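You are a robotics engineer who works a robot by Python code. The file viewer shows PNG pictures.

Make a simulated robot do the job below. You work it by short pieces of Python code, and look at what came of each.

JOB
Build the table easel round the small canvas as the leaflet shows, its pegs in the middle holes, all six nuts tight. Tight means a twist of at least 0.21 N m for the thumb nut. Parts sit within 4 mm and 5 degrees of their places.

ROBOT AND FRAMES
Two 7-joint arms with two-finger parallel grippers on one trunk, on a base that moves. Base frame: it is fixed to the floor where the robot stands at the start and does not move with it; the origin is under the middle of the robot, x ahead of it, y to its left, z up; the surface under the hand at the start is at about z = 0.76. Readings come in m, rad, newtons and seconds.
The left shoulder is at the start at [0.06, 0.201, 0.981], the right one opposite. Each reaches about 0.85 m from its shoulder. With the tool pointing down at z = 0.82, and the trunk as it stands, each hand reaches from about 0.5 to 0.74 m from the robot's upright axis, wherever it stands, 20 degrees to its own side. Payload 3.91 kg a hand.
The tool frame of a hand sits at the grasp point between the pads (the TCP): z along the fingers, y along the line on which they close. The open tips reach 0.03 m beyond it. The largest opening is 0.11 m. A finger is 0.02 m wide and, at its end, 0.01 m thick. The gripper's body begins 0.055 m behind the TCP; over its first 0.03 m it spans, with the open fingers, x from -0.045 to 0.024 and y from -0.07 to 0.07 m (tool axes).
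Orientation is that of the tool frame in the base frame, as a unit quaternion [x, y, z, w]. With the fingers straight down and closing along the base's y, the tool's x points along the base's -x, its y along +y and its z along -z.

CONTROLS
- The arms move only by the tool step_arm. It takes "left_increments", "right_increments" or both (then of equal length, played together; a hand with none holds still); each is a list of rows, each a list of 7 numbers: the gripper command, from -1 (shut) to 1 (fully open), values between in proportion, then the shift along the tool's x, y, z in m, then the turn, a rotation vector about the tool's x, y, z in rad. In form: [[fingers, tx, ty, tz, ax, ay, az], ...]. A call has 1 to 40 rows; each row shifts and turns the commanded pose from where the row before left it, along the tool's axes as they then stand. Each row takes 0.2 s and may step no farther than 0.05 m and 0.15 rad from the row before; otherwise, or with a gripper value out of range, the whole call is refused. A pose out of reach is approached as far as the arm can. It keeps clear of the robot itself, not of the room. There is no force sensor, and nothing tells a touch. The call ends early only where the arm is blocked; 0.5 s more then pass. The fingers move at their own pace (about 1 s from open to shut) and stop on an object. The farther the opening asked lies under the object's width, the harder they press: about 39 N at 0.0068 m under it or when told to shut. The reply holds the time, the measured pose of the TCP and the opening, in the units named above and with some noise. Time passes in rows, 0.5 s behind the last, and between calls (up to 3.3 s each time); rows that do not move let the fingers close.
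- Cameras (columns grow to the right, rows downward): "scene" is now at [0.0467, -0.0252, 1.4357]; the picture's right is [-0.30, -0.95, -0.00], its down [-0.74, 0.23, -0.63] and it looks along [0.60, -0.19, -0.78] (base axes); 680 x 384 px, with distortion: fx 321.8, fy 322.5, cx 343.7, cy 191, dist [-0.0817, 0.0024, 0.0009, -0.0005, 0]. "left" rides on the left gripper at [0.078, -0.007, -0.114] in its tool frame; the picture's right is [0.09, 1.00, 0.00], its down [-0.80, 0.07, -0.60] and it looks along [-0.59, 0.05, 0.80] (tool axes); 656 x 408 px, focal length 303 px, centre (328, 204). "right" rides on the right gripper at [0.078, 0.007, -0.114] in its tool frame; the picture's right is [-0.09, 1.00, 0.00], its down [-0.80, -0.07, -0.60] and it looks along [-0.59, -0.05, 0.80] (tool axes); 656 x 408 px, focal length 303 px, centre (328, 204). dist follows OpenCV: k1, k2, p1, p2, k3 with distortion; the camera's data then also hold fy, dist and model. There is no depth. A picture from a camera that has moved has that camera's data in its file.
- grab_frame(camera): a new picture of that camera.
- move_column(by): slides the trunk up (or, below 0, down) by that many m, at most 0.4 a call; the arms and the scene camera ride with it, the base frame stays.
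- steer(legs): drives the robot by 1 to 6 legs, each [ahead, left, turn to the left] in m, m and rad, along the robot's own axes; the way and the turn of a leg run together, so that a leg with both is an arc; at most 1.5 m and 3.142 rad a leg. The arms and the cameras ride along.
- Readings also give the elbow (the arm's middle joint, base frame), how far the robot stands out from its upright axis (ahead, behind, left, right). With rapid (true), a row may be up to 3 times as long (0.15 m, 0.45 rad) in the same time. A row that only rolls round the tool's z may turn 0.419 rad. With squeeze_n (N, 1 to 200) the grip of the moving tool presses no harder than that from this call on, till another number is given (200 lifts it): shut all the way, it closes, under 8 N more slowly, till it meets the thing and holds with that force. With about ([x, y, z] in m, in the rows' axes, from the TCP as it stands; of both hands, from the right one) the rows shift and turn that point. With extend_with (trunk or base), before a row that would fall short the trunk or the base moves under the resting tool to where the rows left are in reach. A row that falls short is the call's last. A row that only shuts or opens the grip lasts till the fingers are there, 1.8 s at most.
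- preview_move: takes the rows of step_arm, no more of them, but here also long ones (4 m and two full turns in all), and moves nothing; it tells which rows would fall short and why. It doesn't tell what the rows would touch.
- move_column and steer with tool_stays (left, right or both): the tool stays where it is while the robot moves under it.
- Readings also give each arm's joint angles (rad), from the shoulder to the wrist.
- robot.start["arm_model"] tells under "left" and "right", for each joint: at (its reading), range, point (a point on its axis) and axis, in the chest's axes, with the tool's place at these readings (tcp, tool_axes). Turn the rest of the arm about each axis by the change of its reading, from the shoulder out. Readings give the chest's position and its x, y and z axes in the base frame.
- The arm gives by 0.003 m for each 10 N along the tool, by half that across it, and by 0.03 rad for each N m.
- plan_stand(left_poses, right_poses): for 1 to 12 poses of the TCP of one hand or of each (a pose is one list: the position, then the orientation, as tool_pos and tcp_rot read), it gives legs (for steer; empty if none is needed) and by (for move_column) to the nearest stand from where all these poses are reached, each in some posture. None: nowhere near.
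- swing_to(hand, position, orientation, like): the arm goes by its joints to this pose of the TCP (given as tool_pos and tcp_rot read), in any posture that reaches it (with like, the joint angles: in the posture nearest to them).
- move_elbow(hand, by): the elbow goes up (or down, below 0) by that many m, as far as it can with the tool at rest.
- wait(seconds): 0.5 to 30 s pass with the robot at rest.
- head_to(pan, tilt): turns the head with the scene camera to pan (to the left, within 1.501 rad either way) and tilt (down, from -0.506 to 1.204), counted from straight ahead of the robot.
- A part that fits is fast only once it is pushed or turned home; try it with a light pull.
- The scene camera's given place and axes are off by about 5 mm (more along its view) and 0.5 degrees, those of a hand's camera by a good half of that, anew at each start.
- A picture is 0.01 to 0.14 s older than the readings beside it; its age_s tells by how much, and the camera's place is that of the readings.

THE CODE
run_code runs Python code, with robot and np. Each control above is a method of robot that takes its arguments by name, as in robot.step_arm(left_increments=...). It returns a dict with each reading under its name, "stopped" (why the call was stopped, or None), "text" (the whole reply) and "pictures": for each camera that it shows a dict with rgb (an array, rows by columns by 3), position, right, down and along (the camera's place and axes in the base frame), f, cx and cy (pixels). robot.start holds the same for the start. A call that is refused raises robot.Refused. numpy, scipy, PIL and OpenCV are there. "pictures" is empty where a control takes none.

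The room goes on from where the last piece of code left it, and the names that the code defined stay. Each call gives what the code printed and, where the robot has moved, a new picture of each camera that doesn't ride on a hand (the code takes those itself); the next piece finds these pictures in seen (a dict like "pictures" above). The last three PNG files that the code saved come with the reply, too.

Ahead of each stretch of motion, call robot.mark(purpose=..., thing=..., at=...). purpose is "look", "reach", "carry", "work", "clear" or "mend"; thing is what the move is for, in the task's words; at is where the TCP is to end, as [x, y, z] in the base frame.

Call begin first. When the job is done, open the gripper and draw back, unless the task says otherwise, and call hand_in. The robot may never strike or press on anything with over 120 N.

Request:
begin()

```text
The code runs in /workdir/runs/start0.
time_s: 0.0
left_tool_pos: [0.4404, -0.0701, 1.0356]
left_tcp_rot: [0.0, 1.0, 0.0, -0.001]
left_finger_gap: 0.1101
left_joint angles: [-0.789, 0.703, -0.091, 1.216, -0.204, 1.459, 0.759]
left_elbow: [0.2128, 0.1444, 1.2787]
right_tool_pos: [0.2899, -0.4252, 1.0821]
right_tcp_rot: [0.0, 1.0, 0.001, -0.001]
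right_finger_gap: 0.1101
right_joint angles: [0.469, -0.178, 0.031, 1.648, -0.311, 1.522, -0.445]
right_elbow: [0.0083, -0.2907, 1.2998]
trunk travel left (down, up): [-0.425, 0.165]
robot x, y, heading: [-0.0023, -0.0023, -0.003]
stands out: [0.493, 0.287, 0.298, 0.495]
chest position: [0.0012, -0.0002, 0.9816]
chest axes: [[1.0, 0.0, -0.0013], [0.0, 1.0, 0.0011], [0.0013, -0.0011, 1.0]]
head pan, tilt: [-0.307, 0.885]
at 0 s; pictures: scene
```

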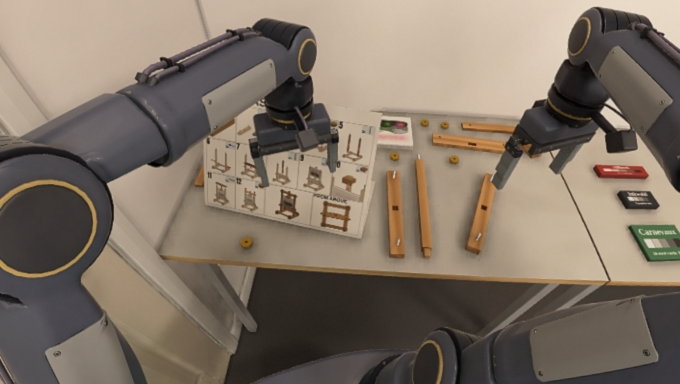

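```python
import os, pickle
from PIL import Image
print(robot.start.keys())
print(robot.start['text'] if 'text' in robot.start else '')
print(robot.start['arm_model'])
def save(p,name,scale=1):
    im=Image.fromarray(np.array(p['rgb']).astype(np.uint8))
    if scale!=1: im=im.resize((int(im.width*scale),int(im.height*scale)),Image.LANCZOS)
    im.save(name)
P={}
for c in ['scene','left','right']:
    r=robot.grab_frame(camera=c)
    p=r['pictures'][c]
    P[c+'0']=p
    print({k:v for k,v in p.items() if k!='rgb'})
    save(p,c+'0.png',2)
print(r['text'])
print(os.listdir('.'))
```

```text
dict_keys(['stopped', 'text', 'time_s', 'left_tool_pos', 'left_tcp_rot', 'left_finger_gap', 'left_joint angles', 'left_elbow', 'right_tool_pos', 'right_tcp_rot', 'right_finger_gap', 'right_joint angles', 'right_elbow', 'trunk travel left (down, up)', 'robot x, y, heading', 'stands out', 'chest position', 'chest axes', 'head pan, tilt', 'pictures', 'arm_model'])
time_s: 0.0
left_tool_pos: [0.4404, -0.0701, 1.0356]
left_tcp_rot: [0.0, 1.0, 0.0, -0.001]
left_finger_gap: 0.1101
left_joint angles: [-0.789, 0.703, -0.091, 1.216, -0.204, 1.459, 0.759]
left_elbow: [0.2128, 0.1444, 1.2787]
right_tool_pos: [0.2899, -0.4252, 1.0821]
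right_tcp_rot: [0.0, 1.0, 0.001, -0.001]
right_finger_gap: 0.1101
right_joint angles: [0.469, -0.178, 0.031, 1.648, -0.311, 1.522, -0.445]
right_elbow: [0.0083, -0.2907, 1.2998]
trunk travel left (down, up): [-0.425, 0.165]
robot x, y, heading: [-0.0023, -0.0023, -0.003]
stands out: [0.493, 0.287, 0.298, 0.495]
chest position: [0.0012, -0.0002, 0.9816]
chest axes: [[1.0, 0.0, -0.0013], [0.0, 1.0, 0.0011], [0.0013, -0.0011, 1.0]]
head pan, tilt: [-0.307, 0.885]
{'left': {'at': [-0.78906, 0.70337, -0.09111, 1.21684, -0.2049, 1.4584, 0.75974], 'range': [[-2.25147, 2.25147], [-1.46608, 2.05949], [-2.56563, 2.56563], [0.03491, 2.6529], [-2.86234, 2.86234], [-2.00713, 2.00713], [-3.00197, 3.00197]], 'point': [[0.059, 0.1471, -0.151], [0.0588, 0.2025, 0.0001], [0.1049, 0.1854, 0.0888], [0.2124, 0.1455, 0.2957], [0.2844, 0.0771, 0.2847], [0.4373, -0.0681, 0.2613], [0.4374, -0.0682, 0.1913]], 'axis': [[-0.0012, 0.3439, 0.939], [0.71, 0.6616, -0.2414], [-0.4546, 0.1686, -0.8746], [0.658, 0.7254, -0.2021], [-0.7207, 0.6845, 0.1103], [0.6887, 0.7251, 0.0002], [-0.0015, 0.0012, 1.0]], 'slides': [False, False, False, False, False, False, False], 'tcp': [0.4376, -0.0684, 0.0563], 'tool_axes': [[-1.0, 0.0, -0.0015], [0.0, 1.0, -0.0012], [0.0015, -0.0012, -1.0]]}, 'right': {'at': [0.4688, -0.17837, 0.03194, 1.64689, -0.31032, 1.5221, -0.44541], 'range': [[-2.25147, 2.25147], [-1.46608, 2.05949], [-2.56563, 2.56563], [0.03491, 2.6529], [-2.86234, 2.86234], [-2.00713, 2.00713], [-3.00197, 3.00197]], 'point': [[0.059, -0.1453, -0.1507], [0.0588, -0.2004, 0.0005], [0.0426, -0.2268, 0.097], [0.0049, -0.2886, 0.3223], [0.0949, -0.3316, 0.3176], [0.2861, -0.4229, 0.3077], [0.2862, -0.423, 0.2376]], 'axis': [[0.0012, 0.3419, -0.9398], [0.4514, 0.8384, 0.3056], [-0.1594, -0.2612, 0.9521], [0.4232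, 0.8532, 0.3049], [0.9015, -0.4303, -0.047], [0.4308, 0.9024, -0.0001], [0.0015, -0.0009, -1.0]], 'slides': [False, False, False, False, False, False, False], 'tcp': [0.2865, -0.4231, 0.1026], 'tool_axes': [[-1.0, 0.0001, -0.0015], [0.0001, 1.0, -0.0009], [0.0015, -0.0009, -1.0]]}}
{'position': array([ 0.0467, -0.0252,  1.4357]), 'right': array([-3.018e-01, -9.534e-01, -6.000e-04]), 'down': array([-0.7388,  0.2343, -0.6319]), 'along': array([ 0.6025, -0.1902, -0.7751]), 'f': 321.8, 'cx': 343.7, 'cy': 191.0, 'fy': 322.5, 'dist': array([-0.0817,  0.0024,  0.0009, -0.0005,  0.    ]), 'model': 'radial', 'age_s': 0.043}
{'position': array([ 0.3629, -0.0762,  1.1505]), 'right': array([-0.0876,  0.9961,  0.0013]), 'down': array([0.8018, 0.0697, 0.5936]), 'along': array([ 0.5912,  0.0531, -0.8048]), 'f': 302.6, 'cx': 328.0, 'cy': 204.0, 'age_s': 0.041}
{'position': array([ 0.2104, -0.4192,  1.1956]), 'right': array([0.0889, 0.996 , 0.0012]), 'down': array([ 0.8021, -0.0721,  0.5929]), 'along': array([ 0.5907, -0.0517, -0.8052]), 'f': 302.6, 'cx': 328.0, 'cy': 204.0, 'age_s': 0.023}
taken
['now.json', '.link', 'left0.png', '.new', '.mark', '.shown', 'right0.png', 'scene0.png', 'printed.txt', 'pics']
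at 0 s; pictures: scene0.png, left0.png, right0.png
```

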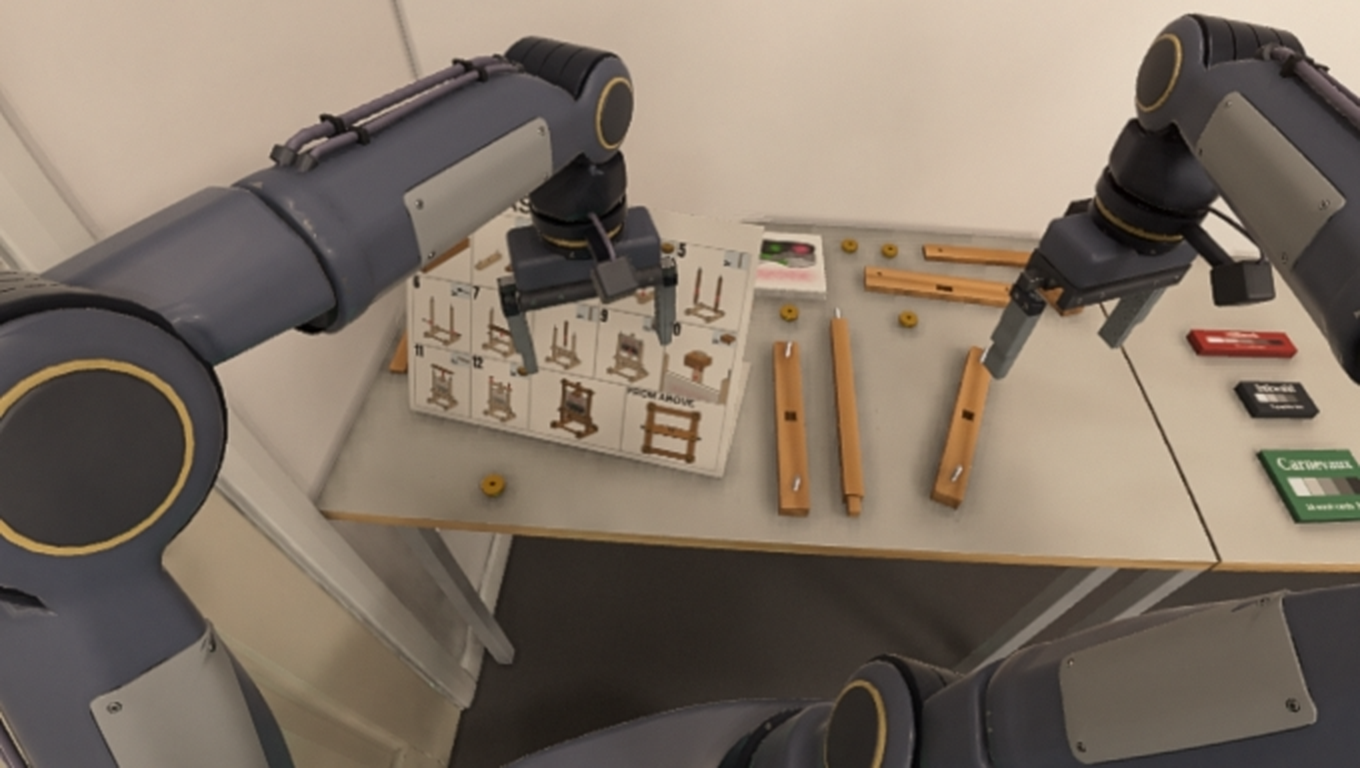

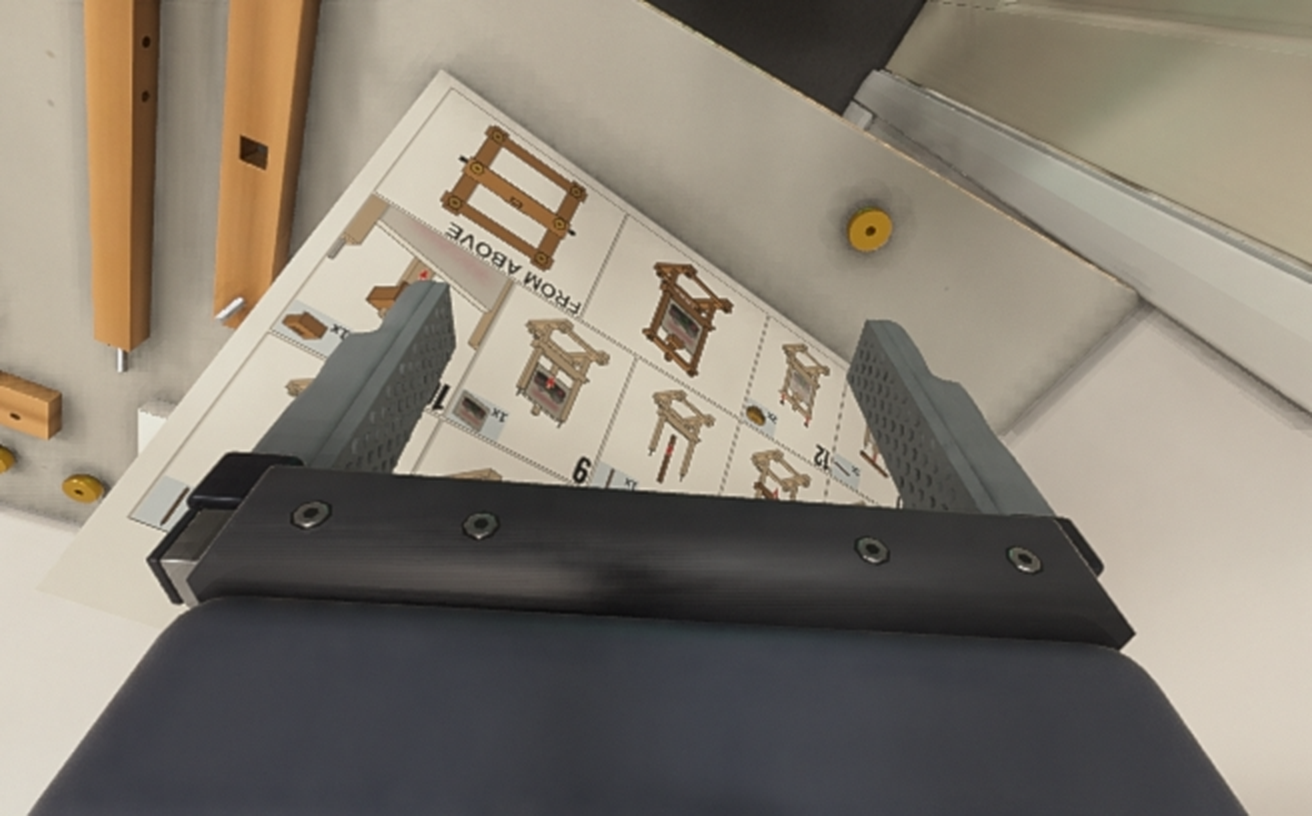

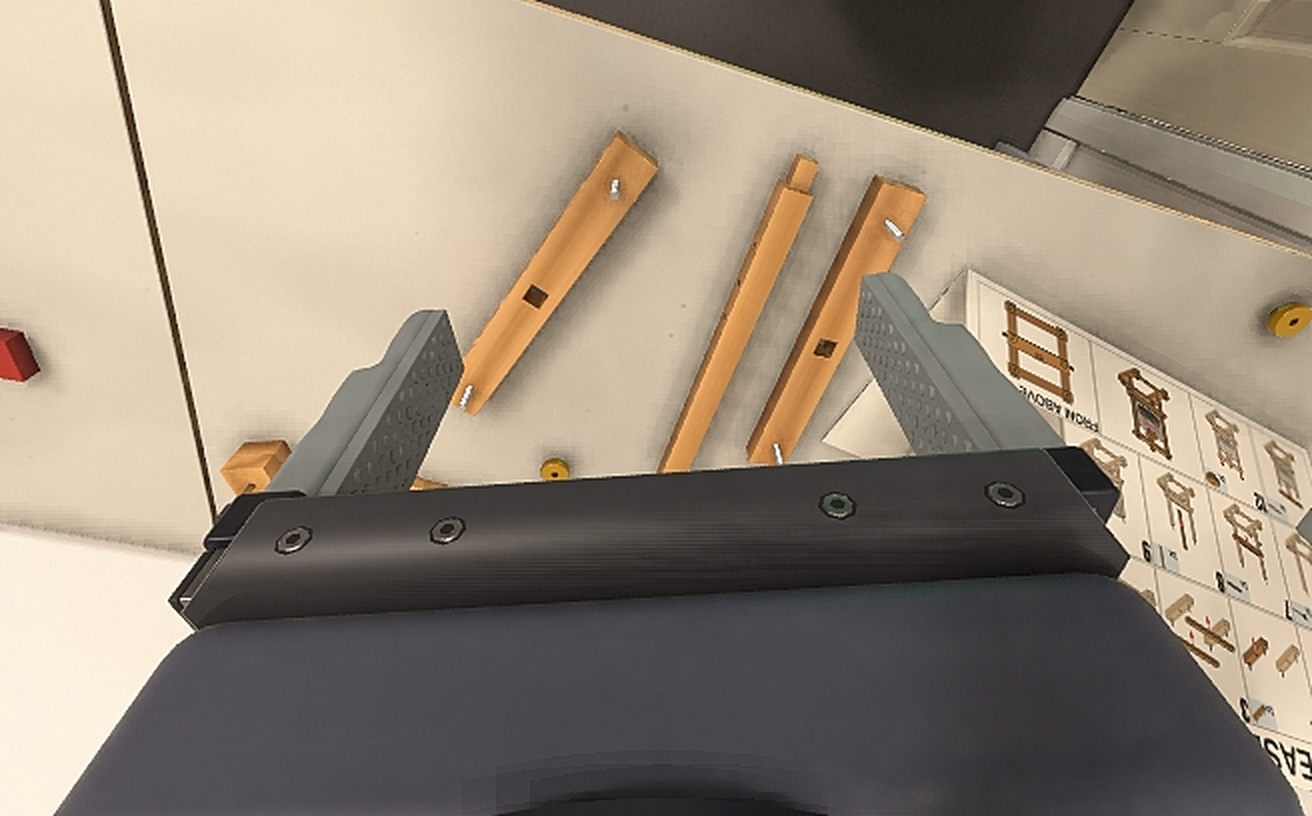

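```python
lib = r'''
import numpy as np, cv2, pickle
from PIL import Image, ImageDraw
from scipy.spatial.transform import Rotation as Rot, Slerp
np.set_printoptions(precision=4, suppress=True, linewidth=160)
def camR(p): return np.stack([np.array(p['right']),np.array(p['down']),np.array(p['along'])],1)
def camK(p): return np.array([[p['f'],0,p['cx']],[0,p.get('fy',p['f']),p['cy']],[0,0,1.]])
def camD(p): return np.array(p['dist'],float) if 'dist' in p else np.zeros(5)
def ray(p,u,v):
    x=cv2.undistortPoints(np.array([[[u,v]]],float),camK(p),camD(p))[0,0]
    d=camR(p)@np.array([x[0],x[1],1.]); return d/np.linalg.norm(d)
def hit(p,u,v,z):
    d=ray(p,u,v); o=np.array(p['position']); return o+d*(z-o[2])/d[2]
def hitplane(p,u,v,p0,n):
    d=ray(p,u,v); o=np.array(p['position']); return o+d*np.dot(np.array(p0)-o,n)/np.dot(d,n)
def proj(p,X):
    X=np.atleast_2d(np.array(X,float)); c=(X-np.array(p['position']))@camR(p)
    x=c[:,0]/c[:,2]; y=c[:,1]/c[:,2]; k1,k2,p1,p2,k3=camD(p); r2=x*x+y*y
    g=1+k1*r2+k2*r2*r2+k3*r2**3
    xd=x*g+2*p1*x*y+p2*(r2+2*x*x); yd=y*g+p1*(r2+2*y*y)+2*p2*x*y
    K=camK(p); uv=np.stack([K[0,0]*xd+K[0,2],K[1,1]*yd+K[1,2]],1)
    uv[(c[:,2]<=0)|(r2>3.5)]=-1e4
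    return uv
def tri(obs):
    A=np.zeros((3,3)); b=np.zeros(3)
    for p,u,v in obs:
        d=ray(p,u,v); M=np.eye(3)-np.outer(d,d); A+=M; b+=M@np.array(p['position'])
    X=np.linalg.solve(A,b)
    return X,[ (proj(p,X)[0]-np.array([u,v])).round(1).tolist() for p,u,v in obs]
def warp(p,o,ex,ey,w,h,res):
    # picture of a plane: pixel (i,j) = o + ex*i*res + ey*j*res
    I,J=np.meshgrid(np.arange(w),np.arange(h))
    X=np.array(o)+I[...,None]*res*np.array(ex)+J[...,None]*res*np.array(ey)
    uv=proj(p,X.reshape(-1,3)).reshape(h,w,2).astype(np.float32)
    return cv2.remap(np.array(p['rgb']).astype(np.uint8),uv[...,0],uv[...,1],cv2.INTER_CUBIC)
def save(p,name,scale=1,flip=False):
    a=np.array(p['rgb'] if isinstance(p,dict) else p).astype(np.uint8)
    if flip: a=a[::-1,::-1]
    im=Image.fromarray(np.ascontiguousarray(a))
    if scale!=1: im=im.resize((int(im.width*scale),int(im.height*scale)),Image.LANCZOS)
    im.save(name)
def crop(p,u0,v0,u1,v1,s,name=None,grid=10,marks=None,flip=False):
    a=np.array(p['rgb']).astype(np.uint8)
    u0=max(0,int(u0));v0=max(0,int(v0));u1=min(a.shape[1],int(u1));v1=min(a.shape[0],int(v1))
    im=Image.fromarray(a[v0:v1,u0:u1]).resize(((u1-u0)*s,(v1-v0)*s),Image.BICUBIC)
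    d=ImageDraw.Draw(im)
    if grid:
        for u in range((u0//grid+1)*grid,u1,grid):
            x=(u-u0+.5)*s; d.line([(x,0),(x,6)],fill=(0,0,255)); d.text((x-8,7),str(u),fill=(0,0,255))
        for v in range((v0//grid+1)*grid,v1,grid):
            y=(v-v0+.5)*s; d.line([(0,y),(6,y)],fill=(0,0,255)); d.text((8,y-5),str(v),fill=(0,0,255))
    if marks is not None:
        for (u,v) in marks:
            x=(u-u0+.5)*s;y=(v-v0+.5)*s
            d.line([(x-5,y),(x+5,y)],fill=(0,255,0)); d.line([(x,y-5),(x,y+5)],fill=(0,255,0))
    if name: im.save(name)
    return im
def top(p,x0,x1,y0,y1,z,res,name=None,step=0.05):
    # top view: up = +x, left = +y
    w=int((y1-y0)/res);h=int((x1-x0)/res)
    a=warp(p,[x1,y1,z],[0,-1,0],[-1,0,0],w,h,res)
    im=Image.fromarray(a); d=ImageDraw.Draw(im)
    for x in np.arange(np.ceil(x0/step)*step,x1,step):
        j=(x1-x)/res; d.text((2,j-5),'%.3f'%x,fill=(0,0,255))
        for y in np.arange(np.ceil(y0/step)*step,y1,step):
            i=(y1-y)/res; d.line([(i-3,j),(i+3,j)],fill=(0,0,255)); d.line([(i,j-3),(i,j+3)],fill=(0,0,255))
    for y in np.arange(np.ceil(y0/step)*step,y1,step):
        i=(y1-y)/res; d.text((i-15,2),'%.3f'%y,fill=(0,0,255))
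    if name: im.save(name)
    return im
'''
open('lib.py','w').write(lib); exec(lib)
top(P['scene0'],0.1,0.95,-0.8,0.4,0.76,0.001,'t0.png')
top(P['right0'],0.1,0.95,-0.8,0.4,0.76,0.001,'t1.png')
top(P['left0'],0.1,0.95,-0.8,0.4,0.76,0.001,'t2.png')
print(tri([(P['scene0'],246,242.5),(P['left0'],434.7,115),(P['right0'],645,160)]))
print(tri([(P['scene0'],360.5,238),(P['left0'],222,35),(P['right0'],484.5,134)]))
print(tri([(P['scene0'],382,113),(P['left0'],18,295)]))
print(tri([(P['scene0'],395,207.5),(P['left0'],126.5,76),(P['right0'],412.5,174)]))
```

```text
(array([0.4958, 0.0827, 0.7497]), [[0.6, 0.4], [1.3, 0.2], [-0.5, 0.8]])
(array([ 0.4246, -0.1912,  0.7499]), [[1.3, -0.1], [2.6, 0.6], [0.4, 0.4]])
(array([ 0.5453, -0.2655,  1.0236]), [[-0.4, -1.0], [0.1, -3.6]])
(array([ 0.4746, -0.3029,  0.7691]), [[1.5, -0.9], [3.6, -0.0], [0.6, -0.3]])
at 0 s; pictures: t0.png, t1.png, t2.png
```

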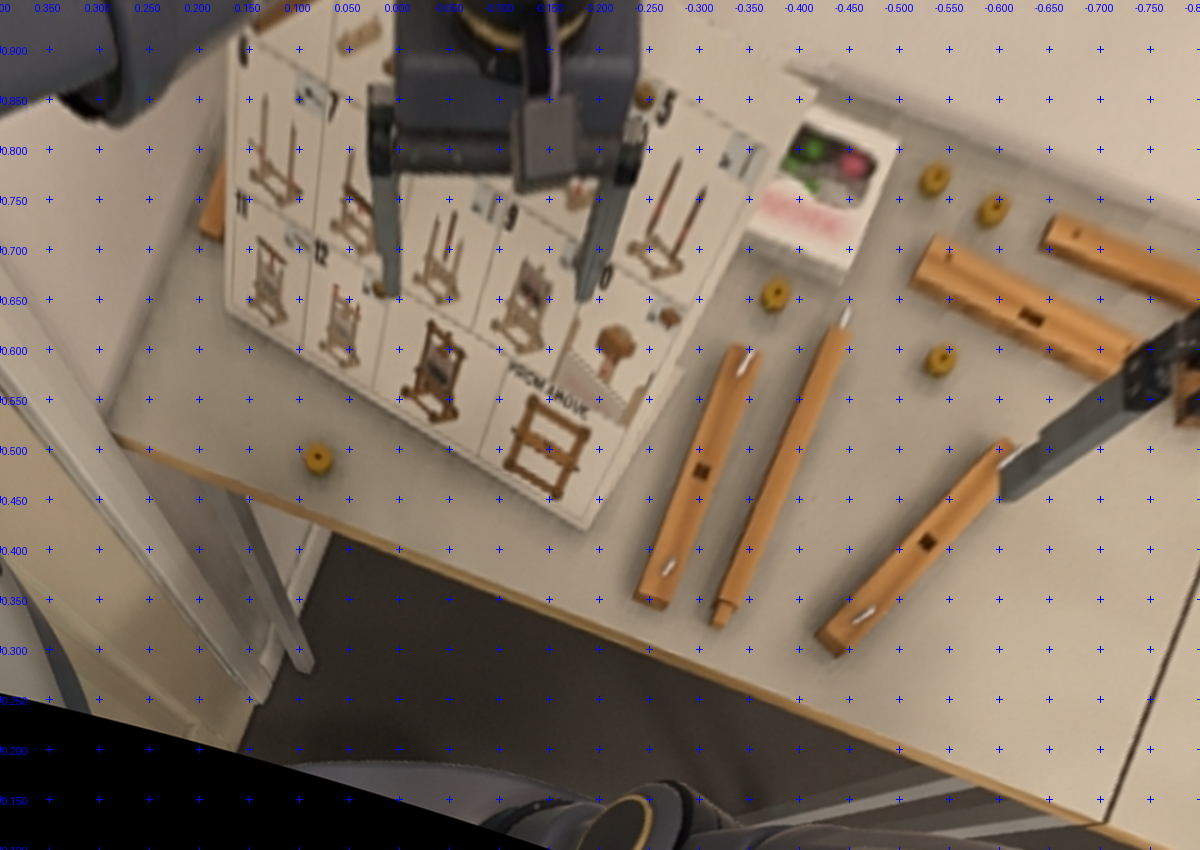

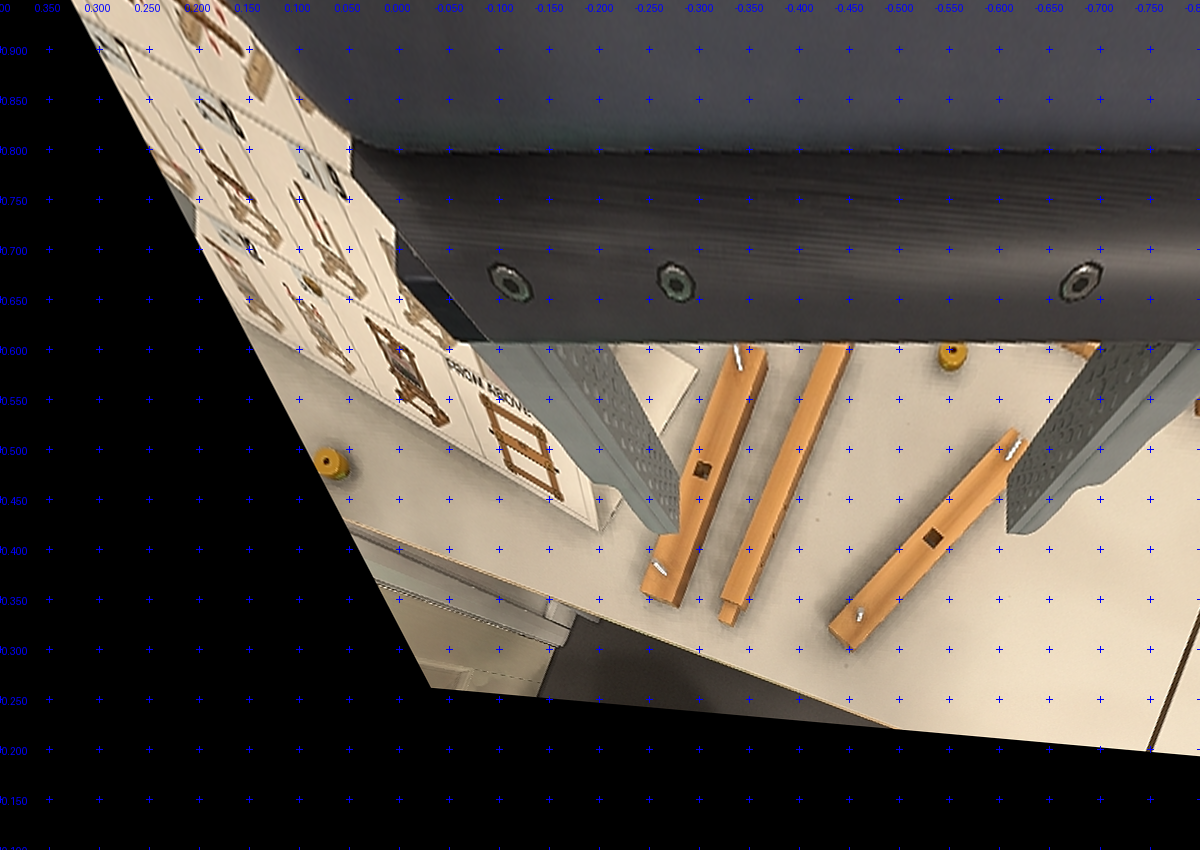

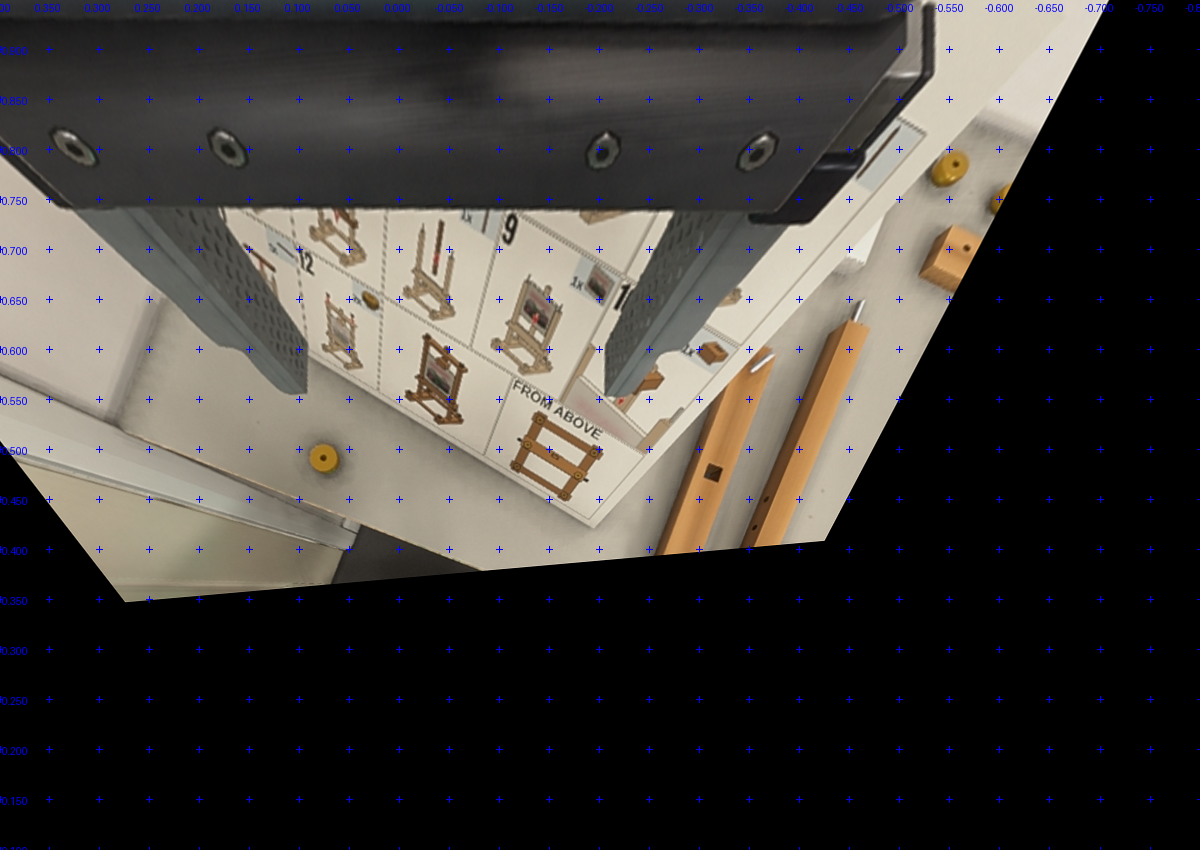

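```python
lib2 = r'''
def RQ(q): return Rot.from_quat(q)
def frame(z,x=None,y=None):
    z=np.array(z,float); z/=np.linalg.norm(z)
    if x is not None:
        x=np.array(x,float); x=x-z*(x@z); x/=np.linalg.norm(x); y=np.cross(z,x)
    else:
        y=np.array(y,float); y=y-z*(y@z); y/=np.linalg.norm(y); x=np.cross(y,z)
    return Rot.from_matrix(np.stack([x,y,z],1))
def hd(deg): return np.array([np.cos(np.radians(deg)),np.sin(np.radians(deg)),0.])
Z=np.array([0,0,1.])
def down(yaw,tilt=0):
    # fingers down, camera on the side opposite to heading yaw; tilt>0 swings the fingertips toward the heading
    b=hd(yaw); t=np.radians(tilt)
    return frame(b*np.sin(t)-Z*np.cos(t), x=-b*np.cos(t)-Z*np.sin(t))
S={}
def upd(r):
    S['r']=r
    for h in ('left','right'):
        if h+'_tool_pos' in r:
            S[h]=(np.array(r[h+'_tool_pos']),RQ(r[h+'_tcp_rot']))
            S[h+'_gap']=r[h+'_finger_gap']; S[h+'_q']=np.array(r[h+'_joint angles'])
    return r
CMD={}; GR={'left':1.,'right':1.}
def sync(h): CMD[h]=S[h]
def g_of(w): return float(np.clip(w/0.11*2-1,-1,1))
def path(start,wps,v=0.04,w=0.12,blend=0.04,ease=True):
    # wps: list of (pos,rot,grip); gives the poses of the rows, with round corners
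    pts=[start]+list(wps); dense=[]
    for a,b in zip(pts[:-1],pts[1:]):
        L=np.linalg.norm(np.array(b[0])-a[0]); dv=(a[1].inv()*b[1]).as_rotvec(); A=np.linalg.norm(dv)
        T=max(L/v,A/w,1e-6); n=max(1,int(np.ceil(T*20)))
        for k in range(1,n+1):
            s=k/n; dense.append((np.array(a[0])*(1-s)+np.array(b[0])*s,(a[1]*Rot.from_rotvec(dv*s)).as_quat(),a[2]*(1-s)+b[2]*s,T/n))
    Pp=np.array([start[0]]+[d[0] for d in dense]); Q=np.array([start[1].as_quat()]+[d[1] for d in dense]); G=np.array([start[2]]+[d[2] for d in dense])
    for i in range(1,len(Q)):
        if Q[i]@Q[i-1]<0: Q[i]*=-1
    t=np.r_[0,np.cumsum([d[3] for d in dense])]; T=t[-1]
    win=max(blend/v,1e-3) if ease else 1e-3
    n=max(1,int(np.ceil(T+win-1e-6))); ts=np.linspace(0,T+win,n+1)[1:]
    out=[]
    for tt in ts:
        ss=np.clip(np.linspace(tt-win,tt,21),0,T)
        p=np.array([np.interp(ss,t,Pp[:,k]).mean() for k in range(3)])
        q=np.array([np.interp(ss,t,Q[:,k]).mean() for k in range(4)])
        out.append((p,RQ(q/np.linalg.norm(q)),float(np.interp(ss,t,G).mean())))
    return out
def rows_of(start,poses):
    rows=[]; p,R=start[:2]
    for q,Rq,g in poses:
        rows.append([float(np.clip(g,-1,1))]+R.inv().apply(q-p).tolist()+(R.inv()*Rq).as_rotvec().tolist()); p,R=q,Rq
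    return rows
def fill(h,wps):
    out=[]; p,R=CMD[h]; g=GR[h]
    for w_ in wps:
        w_=list(w_)+[None]*(3-len(w_))
        p=p if w_[0] is None else np.array(w_[0],float); R=R if w_[1] is None else w_[1]; g=g if w_[2] is None else w_[2]
        out.append((p,R,g))
    return out
def plan(h,wps,**k): return path((CMD[h][0],CMD[h][1],GR[h]),fill(h,wps),**k)
def report(h):
    p,R=S[h]; e=p-CMD[h][0]; a=np.degrees((R*CMD[h][1].inv()).as_rotvec())
    print(h,'pos',p,'err mm',(e*1000).round(1),'rot err deg',a.round(2),'gap',S[h+'_gap'],'q',S[h+'_q'].round(2),'t',S['r']['time_s'])
def play(poses,quiet=False,**kw):
    # poses: dict hand -> list of poses
    n=max(len(v) for v in poses.values())
    poses={h:list(v)+[v[-1]]*(n-len(v)) for h,v in poses.items()}
    for i in range(0,n,40):
        a={h+'_increments':rows_of(CMD[h],v[i:i+40]) for h,v in poses.items()}
        r=upd(robot.step_arm(**a,**kw))
        for h,v in poses.items():
            l=v[i:i+40][-1]; CMD[h]=(l[0],l[1]); GR[h]=l[2]
        if r['stopped']:
            print('STOPPED',r['stopped']); print(r['text'])
            for h in poses: report(h); sync(h)
            return r
    if not quiet:
        for h in poses: report(h)
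    return r
def go(h,wps,v=0.04,w=0.12,blend=0.04,ease=True,**kw):
    return play({h:plan(h,wps,v=v,w=w,blend=blend,ease=ease)},**kw)
def pre(h,wps,start=None):
    r=robot.preview_move(**{h+'_increments':rows_of(CMD[h],fill(h,wps))}); print(r['text']); return r
def grip(h,g,n=1,**kw):
    return play({h:[(CMD[h][0],CMD[h][1],g)]*n},**kw)
def shot(c,name=None,scale=2,flip=False):
    r=robot.grab_frame(camera=c); p=r['pictures'][c]
    if name:
        P[name]=p; save(p,name+'.png',scale,flip); pickle.dump(p,open('pk_'+name+'.pkl','wb'))
    return p
CAM={'left':np.array([0.078,-0.007,-0.114]),'right':np.array([0.078,0.007,-0.114])}
def mark(purpose,thing,at): robot.mark(purpose=purpose,thing=thing,at=[float(x) for x in at])
'''
open('lib2.py','w').write(lib2); exec(lib2)
upd(robot.start); sync('left'); sync('right')
LBR=np.array([0.4246,-0.1912,0.75]); LBL=hit(P['scene0'],204.5,205,0.75); print(LBL)
eu=(LBR-LBL); print(np.linalg.norm(eu)); eu/=np.linalg.norm(eu)
ev=np.array([0.5453,-0.2655,1.0236])-LBR; ev-=eu*(ev@eu); print(np.linalg.norm(ev)); ev/=np.linalg.norm(ev); en=np.cross(eu,ev); print(eu,ev,en)
yawL=np.degrees(np.arctan2(ev[1],ev[0])); print(yawL)
aim=(LBR+LBL)/2+ev*0.175
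Rr=down(yawL,38)
cam=aim+en*0.31+Z*0.02
tcp=cam-Rr.apply(CAM['left']); print(cam,tcp)
pre('left',[(tcp,Rr)])
for k in ['scene0','left0','right0']:
    save(warp(P[k],LBL+ev*0.32-eu*0.02,eu,-ev,940,680,0.0005),'l_'+k+'.png')
```

```text
[0.647  0.1788 0.75  ]
0.4317191453007672
0.30812929556407903
[-0.5151 -0.8571 -0.    ] [ 0.3942 -0.2369  0.8879] [-0.7611  0.4574  0.46  ]
-31.00541327540358
[0.3689 0.0941 1.068 ] [0.4853 0.0323 1.0262]
every row is in reach
at 0 s; pictures: scene, l_scene0.png, l_left0.png, l_right0.png
```

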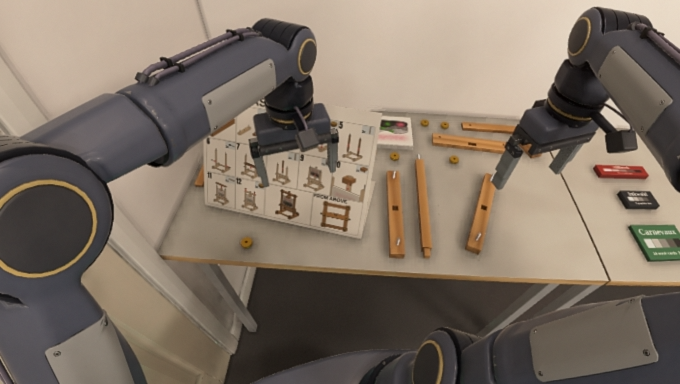

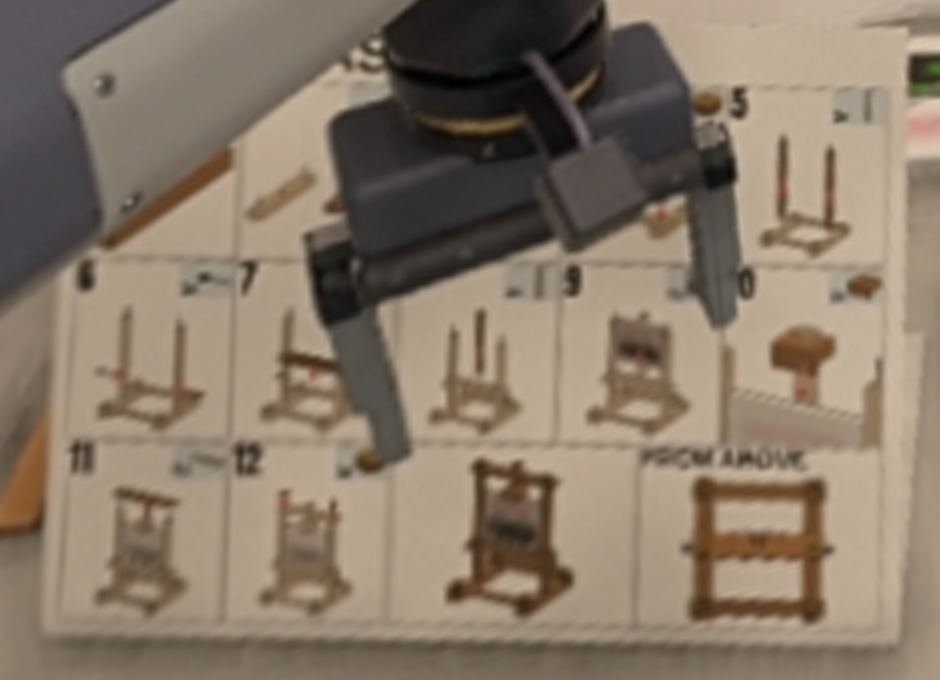

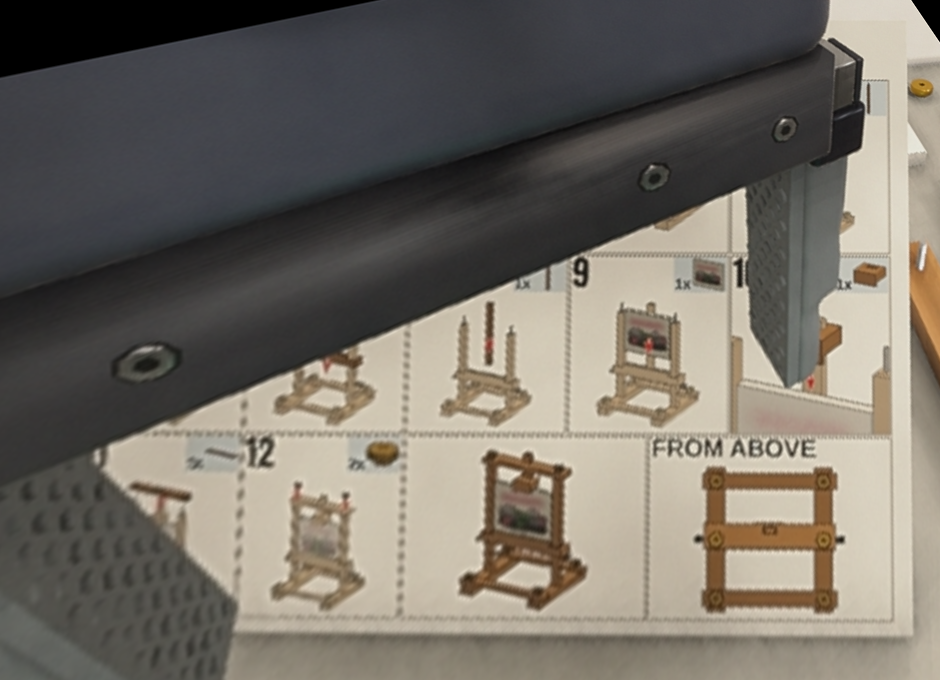

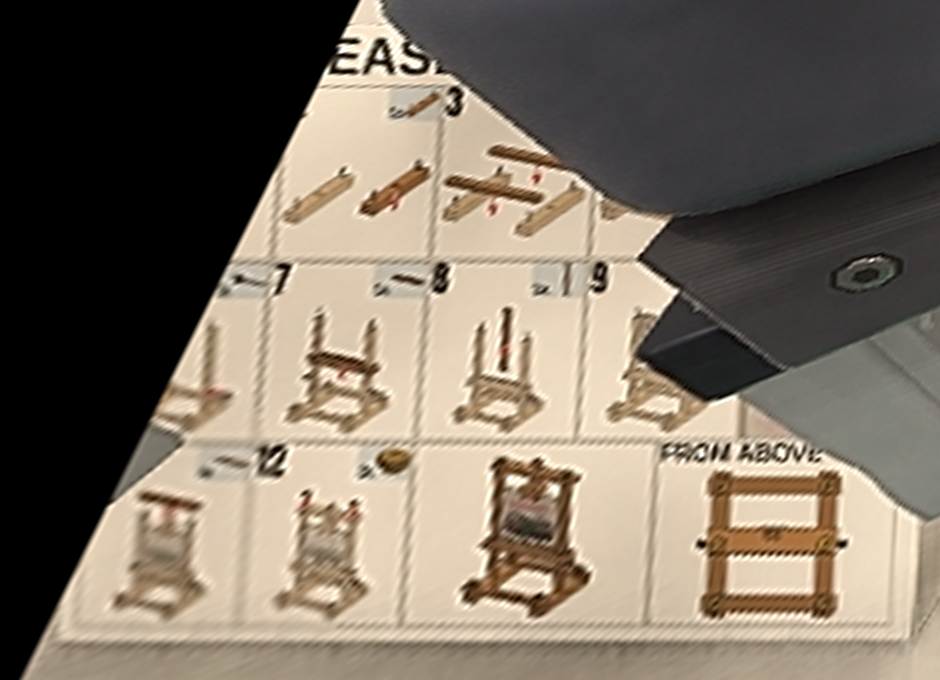

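```python
Rr=down(yawL,42)
cam=aim+en*0.28+Z*0.0
tcp=cam-Rr.apply(CAM['left']); print(cam,tcp,(tcp-LBR)@en)
mark('look','leaflet',tcp)
r=go('left',[(tcp,Rr)])
print(r['text'])
p=shot('left','left1',2,True)
save(warp(p,LBL+ev*0.32-eu*0.02,eu,-ev,1410,1020,0.000333),'l_1.png')
```

```text
[0.3917 0.0804 1.0342] [0.5104 0.0173 1.0017] 0.14583673317261178
left pos [0.5104 0.0164 1.0012] err mm [ 0.  -0.9 -0.5] rot err deg [0.06 0.15 0.19] gap 0.1101 q [-0.52  0.38 -0.07  1.85 -0.5   0.37  0.23] t 3.0
time_s: 3.0
left_tool_pos: [0.5104, 0.0164, 1.0012]
left_tcp_rot: [0.248, 0.9, -0.095, 0.344]
left_finger_gap: 0.1101
left_joint angles: [-0.525, 0.375, -0.072, 1.854, -0.496, 0.37, 0.229]
left_elbow: [0.1636, 0.2503, 1.298]
right_tool_pos: [0.2899, -0.425, 1.0823]
right_tcp_rot: [0.0, 1.0, 0.001, -0.001]
right_finger_gap: 0.1101
right_joint angles: [0.469, -0.176, 0.031, 1.646, -0.311, 1.524, -0.447]
right_elbow: [0.0083, -0.2907, 1.2998]
left joints allow a turn about the tool's z of: [3.665, -4.189]
trunk travel left (down, up): [-0.425, 0.165]
robot x, y, heading: [-0.0023, -0.0023, -0.003]
stands out: [0.566, 0.287, 0.318, 0.495]
chest position: [0.0011, 0.0002, 0.9816]
chest axes: [[1.0, 0.0, -0.0011], [0.0, 1.0, 0.0006], [0.0011, -0.0006, 1.0]]
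head pan, tilt: [-0.307, 0.885]
at 3 s; pictures: scene, left1.png, l_1.png
```

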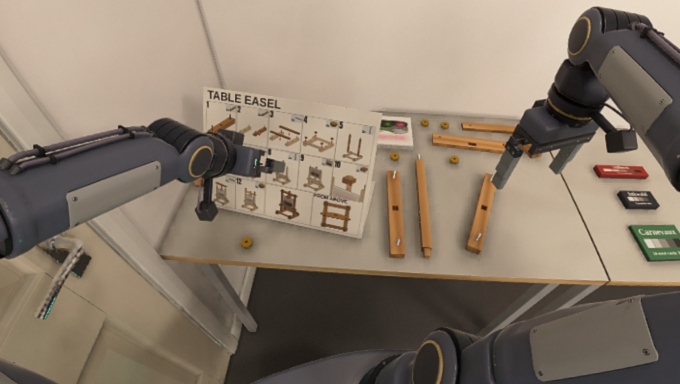

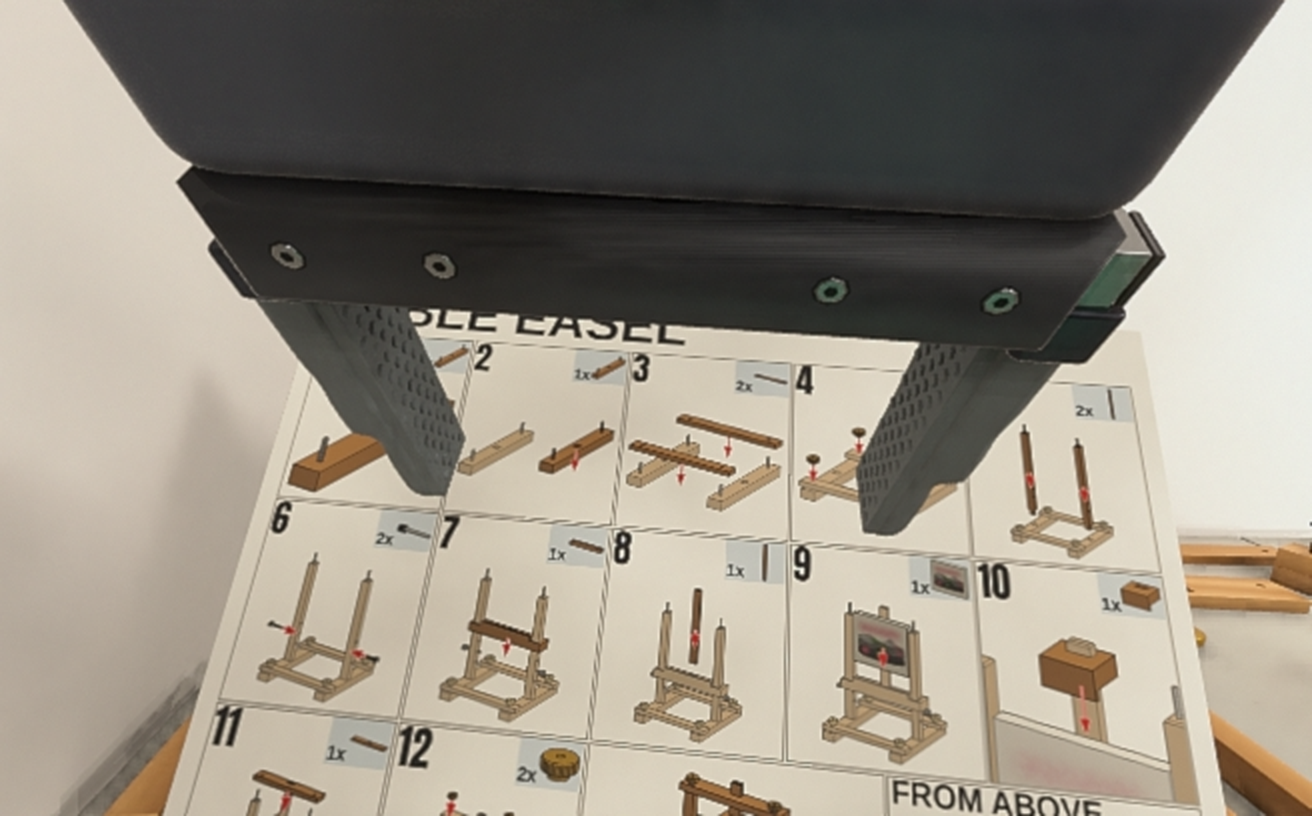

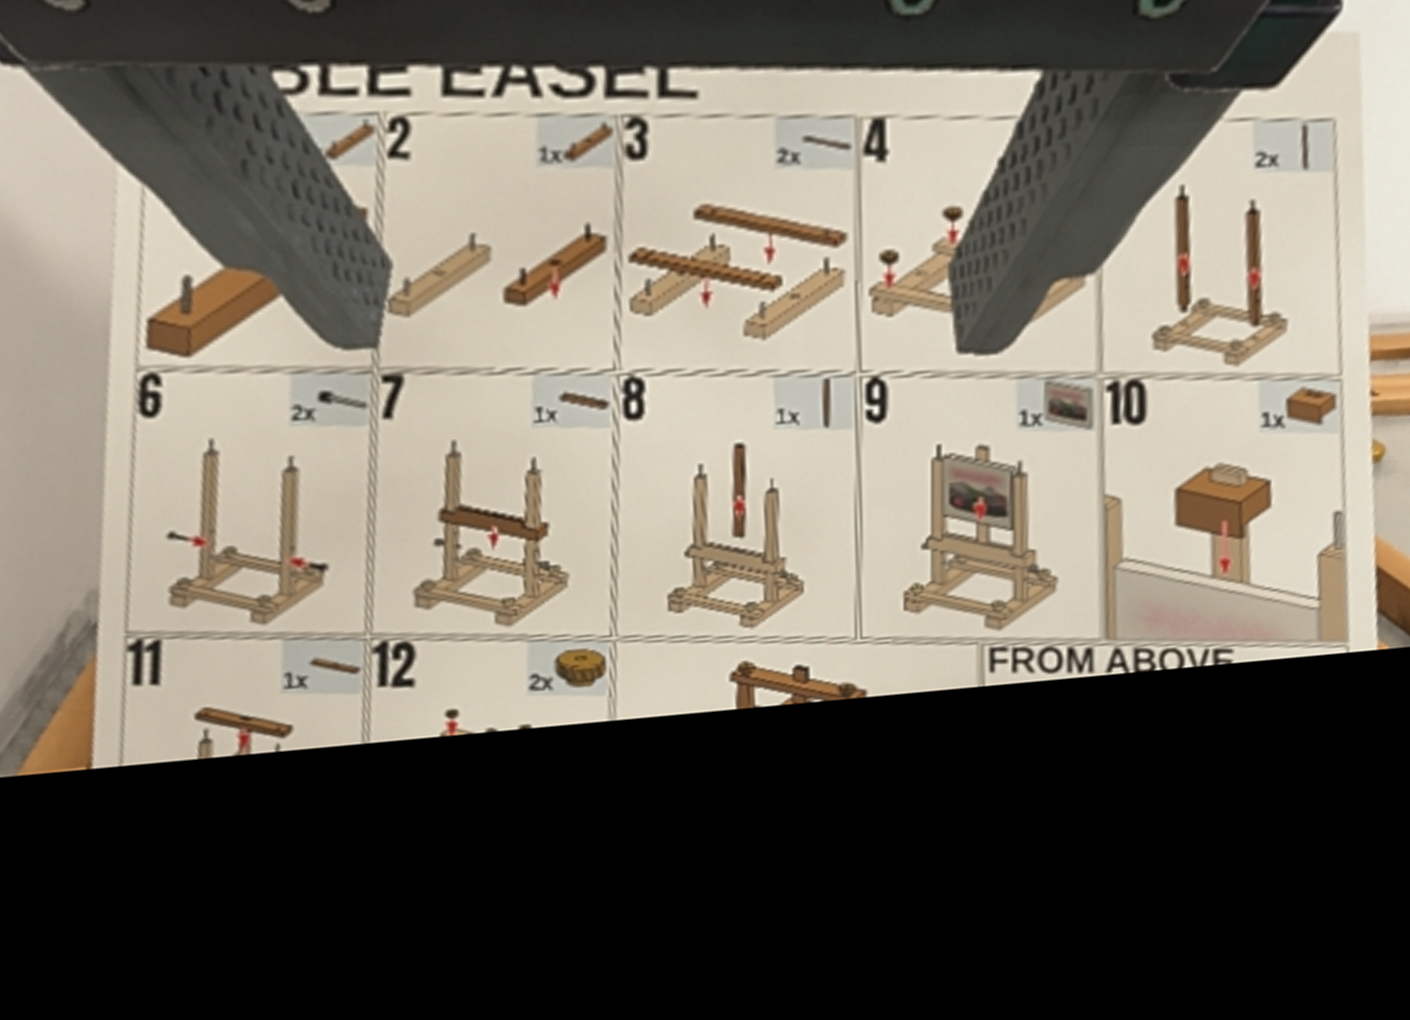

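```python
def avg(c,n=4,name=None):
    ps=[robot.grab_frame(camera=c)['pictures'][c] for _ in range(n)]
    p=dict(ps[0]); p['rgb']=np.mean([np.array(q['rgb'],float) for q in ps],0).round().astype(np.uint8)
    for k in ('position','right','down','along'): p[k]=np.mean([q[k] for q in ps],0)
    U,_,Vt=np.linalg.svd(camR(p)); M=U@Vt; p['right'],p['down'],p['along']=M[:,0],M[:,1],M[:,2]
    if name: P[name]=p; pickle.dump(p,open('pk_'+name+'.pkl','wb'))
    return p,ps
p,ps=avg('left',6,'left1')
print([q['position'] for q in ps],[q['along'] for q in ps])
save(warp(p,LBL+ev*0.2-eu*(-0.02),eu,-ev,1400,700,0.00014),'a.png')
save(warp(p,LBL+ev*0.2-eu*(-0.23),eu,-ev,1400,700,0.00014),'b.png')
save(warp(P['left0'],LBL+ev*0.11+eu*0.16,eu,-ev,1500,620,0.00018),'c.png')
```

```text
[array([0.3911, 0.0804, 1.0351]), array([0.3911, 0.0804, 1.0351]), array([0.3911, 0.0804, 1.0351]), array([0.3911, 0.0804, 1.0351]), array([0.3911, 0.0804, 1.0351]), array([0.3911, 0.0804, 1.0351])] [array([ 0.8664, -0.4566, -0.2022]), array([ 0.8664, -0.4566, -0.2022]), array([ 0.8664, -0.4566, -0.2022]), array([ 0.8664, -0.4566, -0.2022]), array([ 0.8664, -0.4566, -0.2022]), array([ 0.8664, -0.4566, -0.2022])]
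at 3 s; pictures: a.png, b.png, c.png
```

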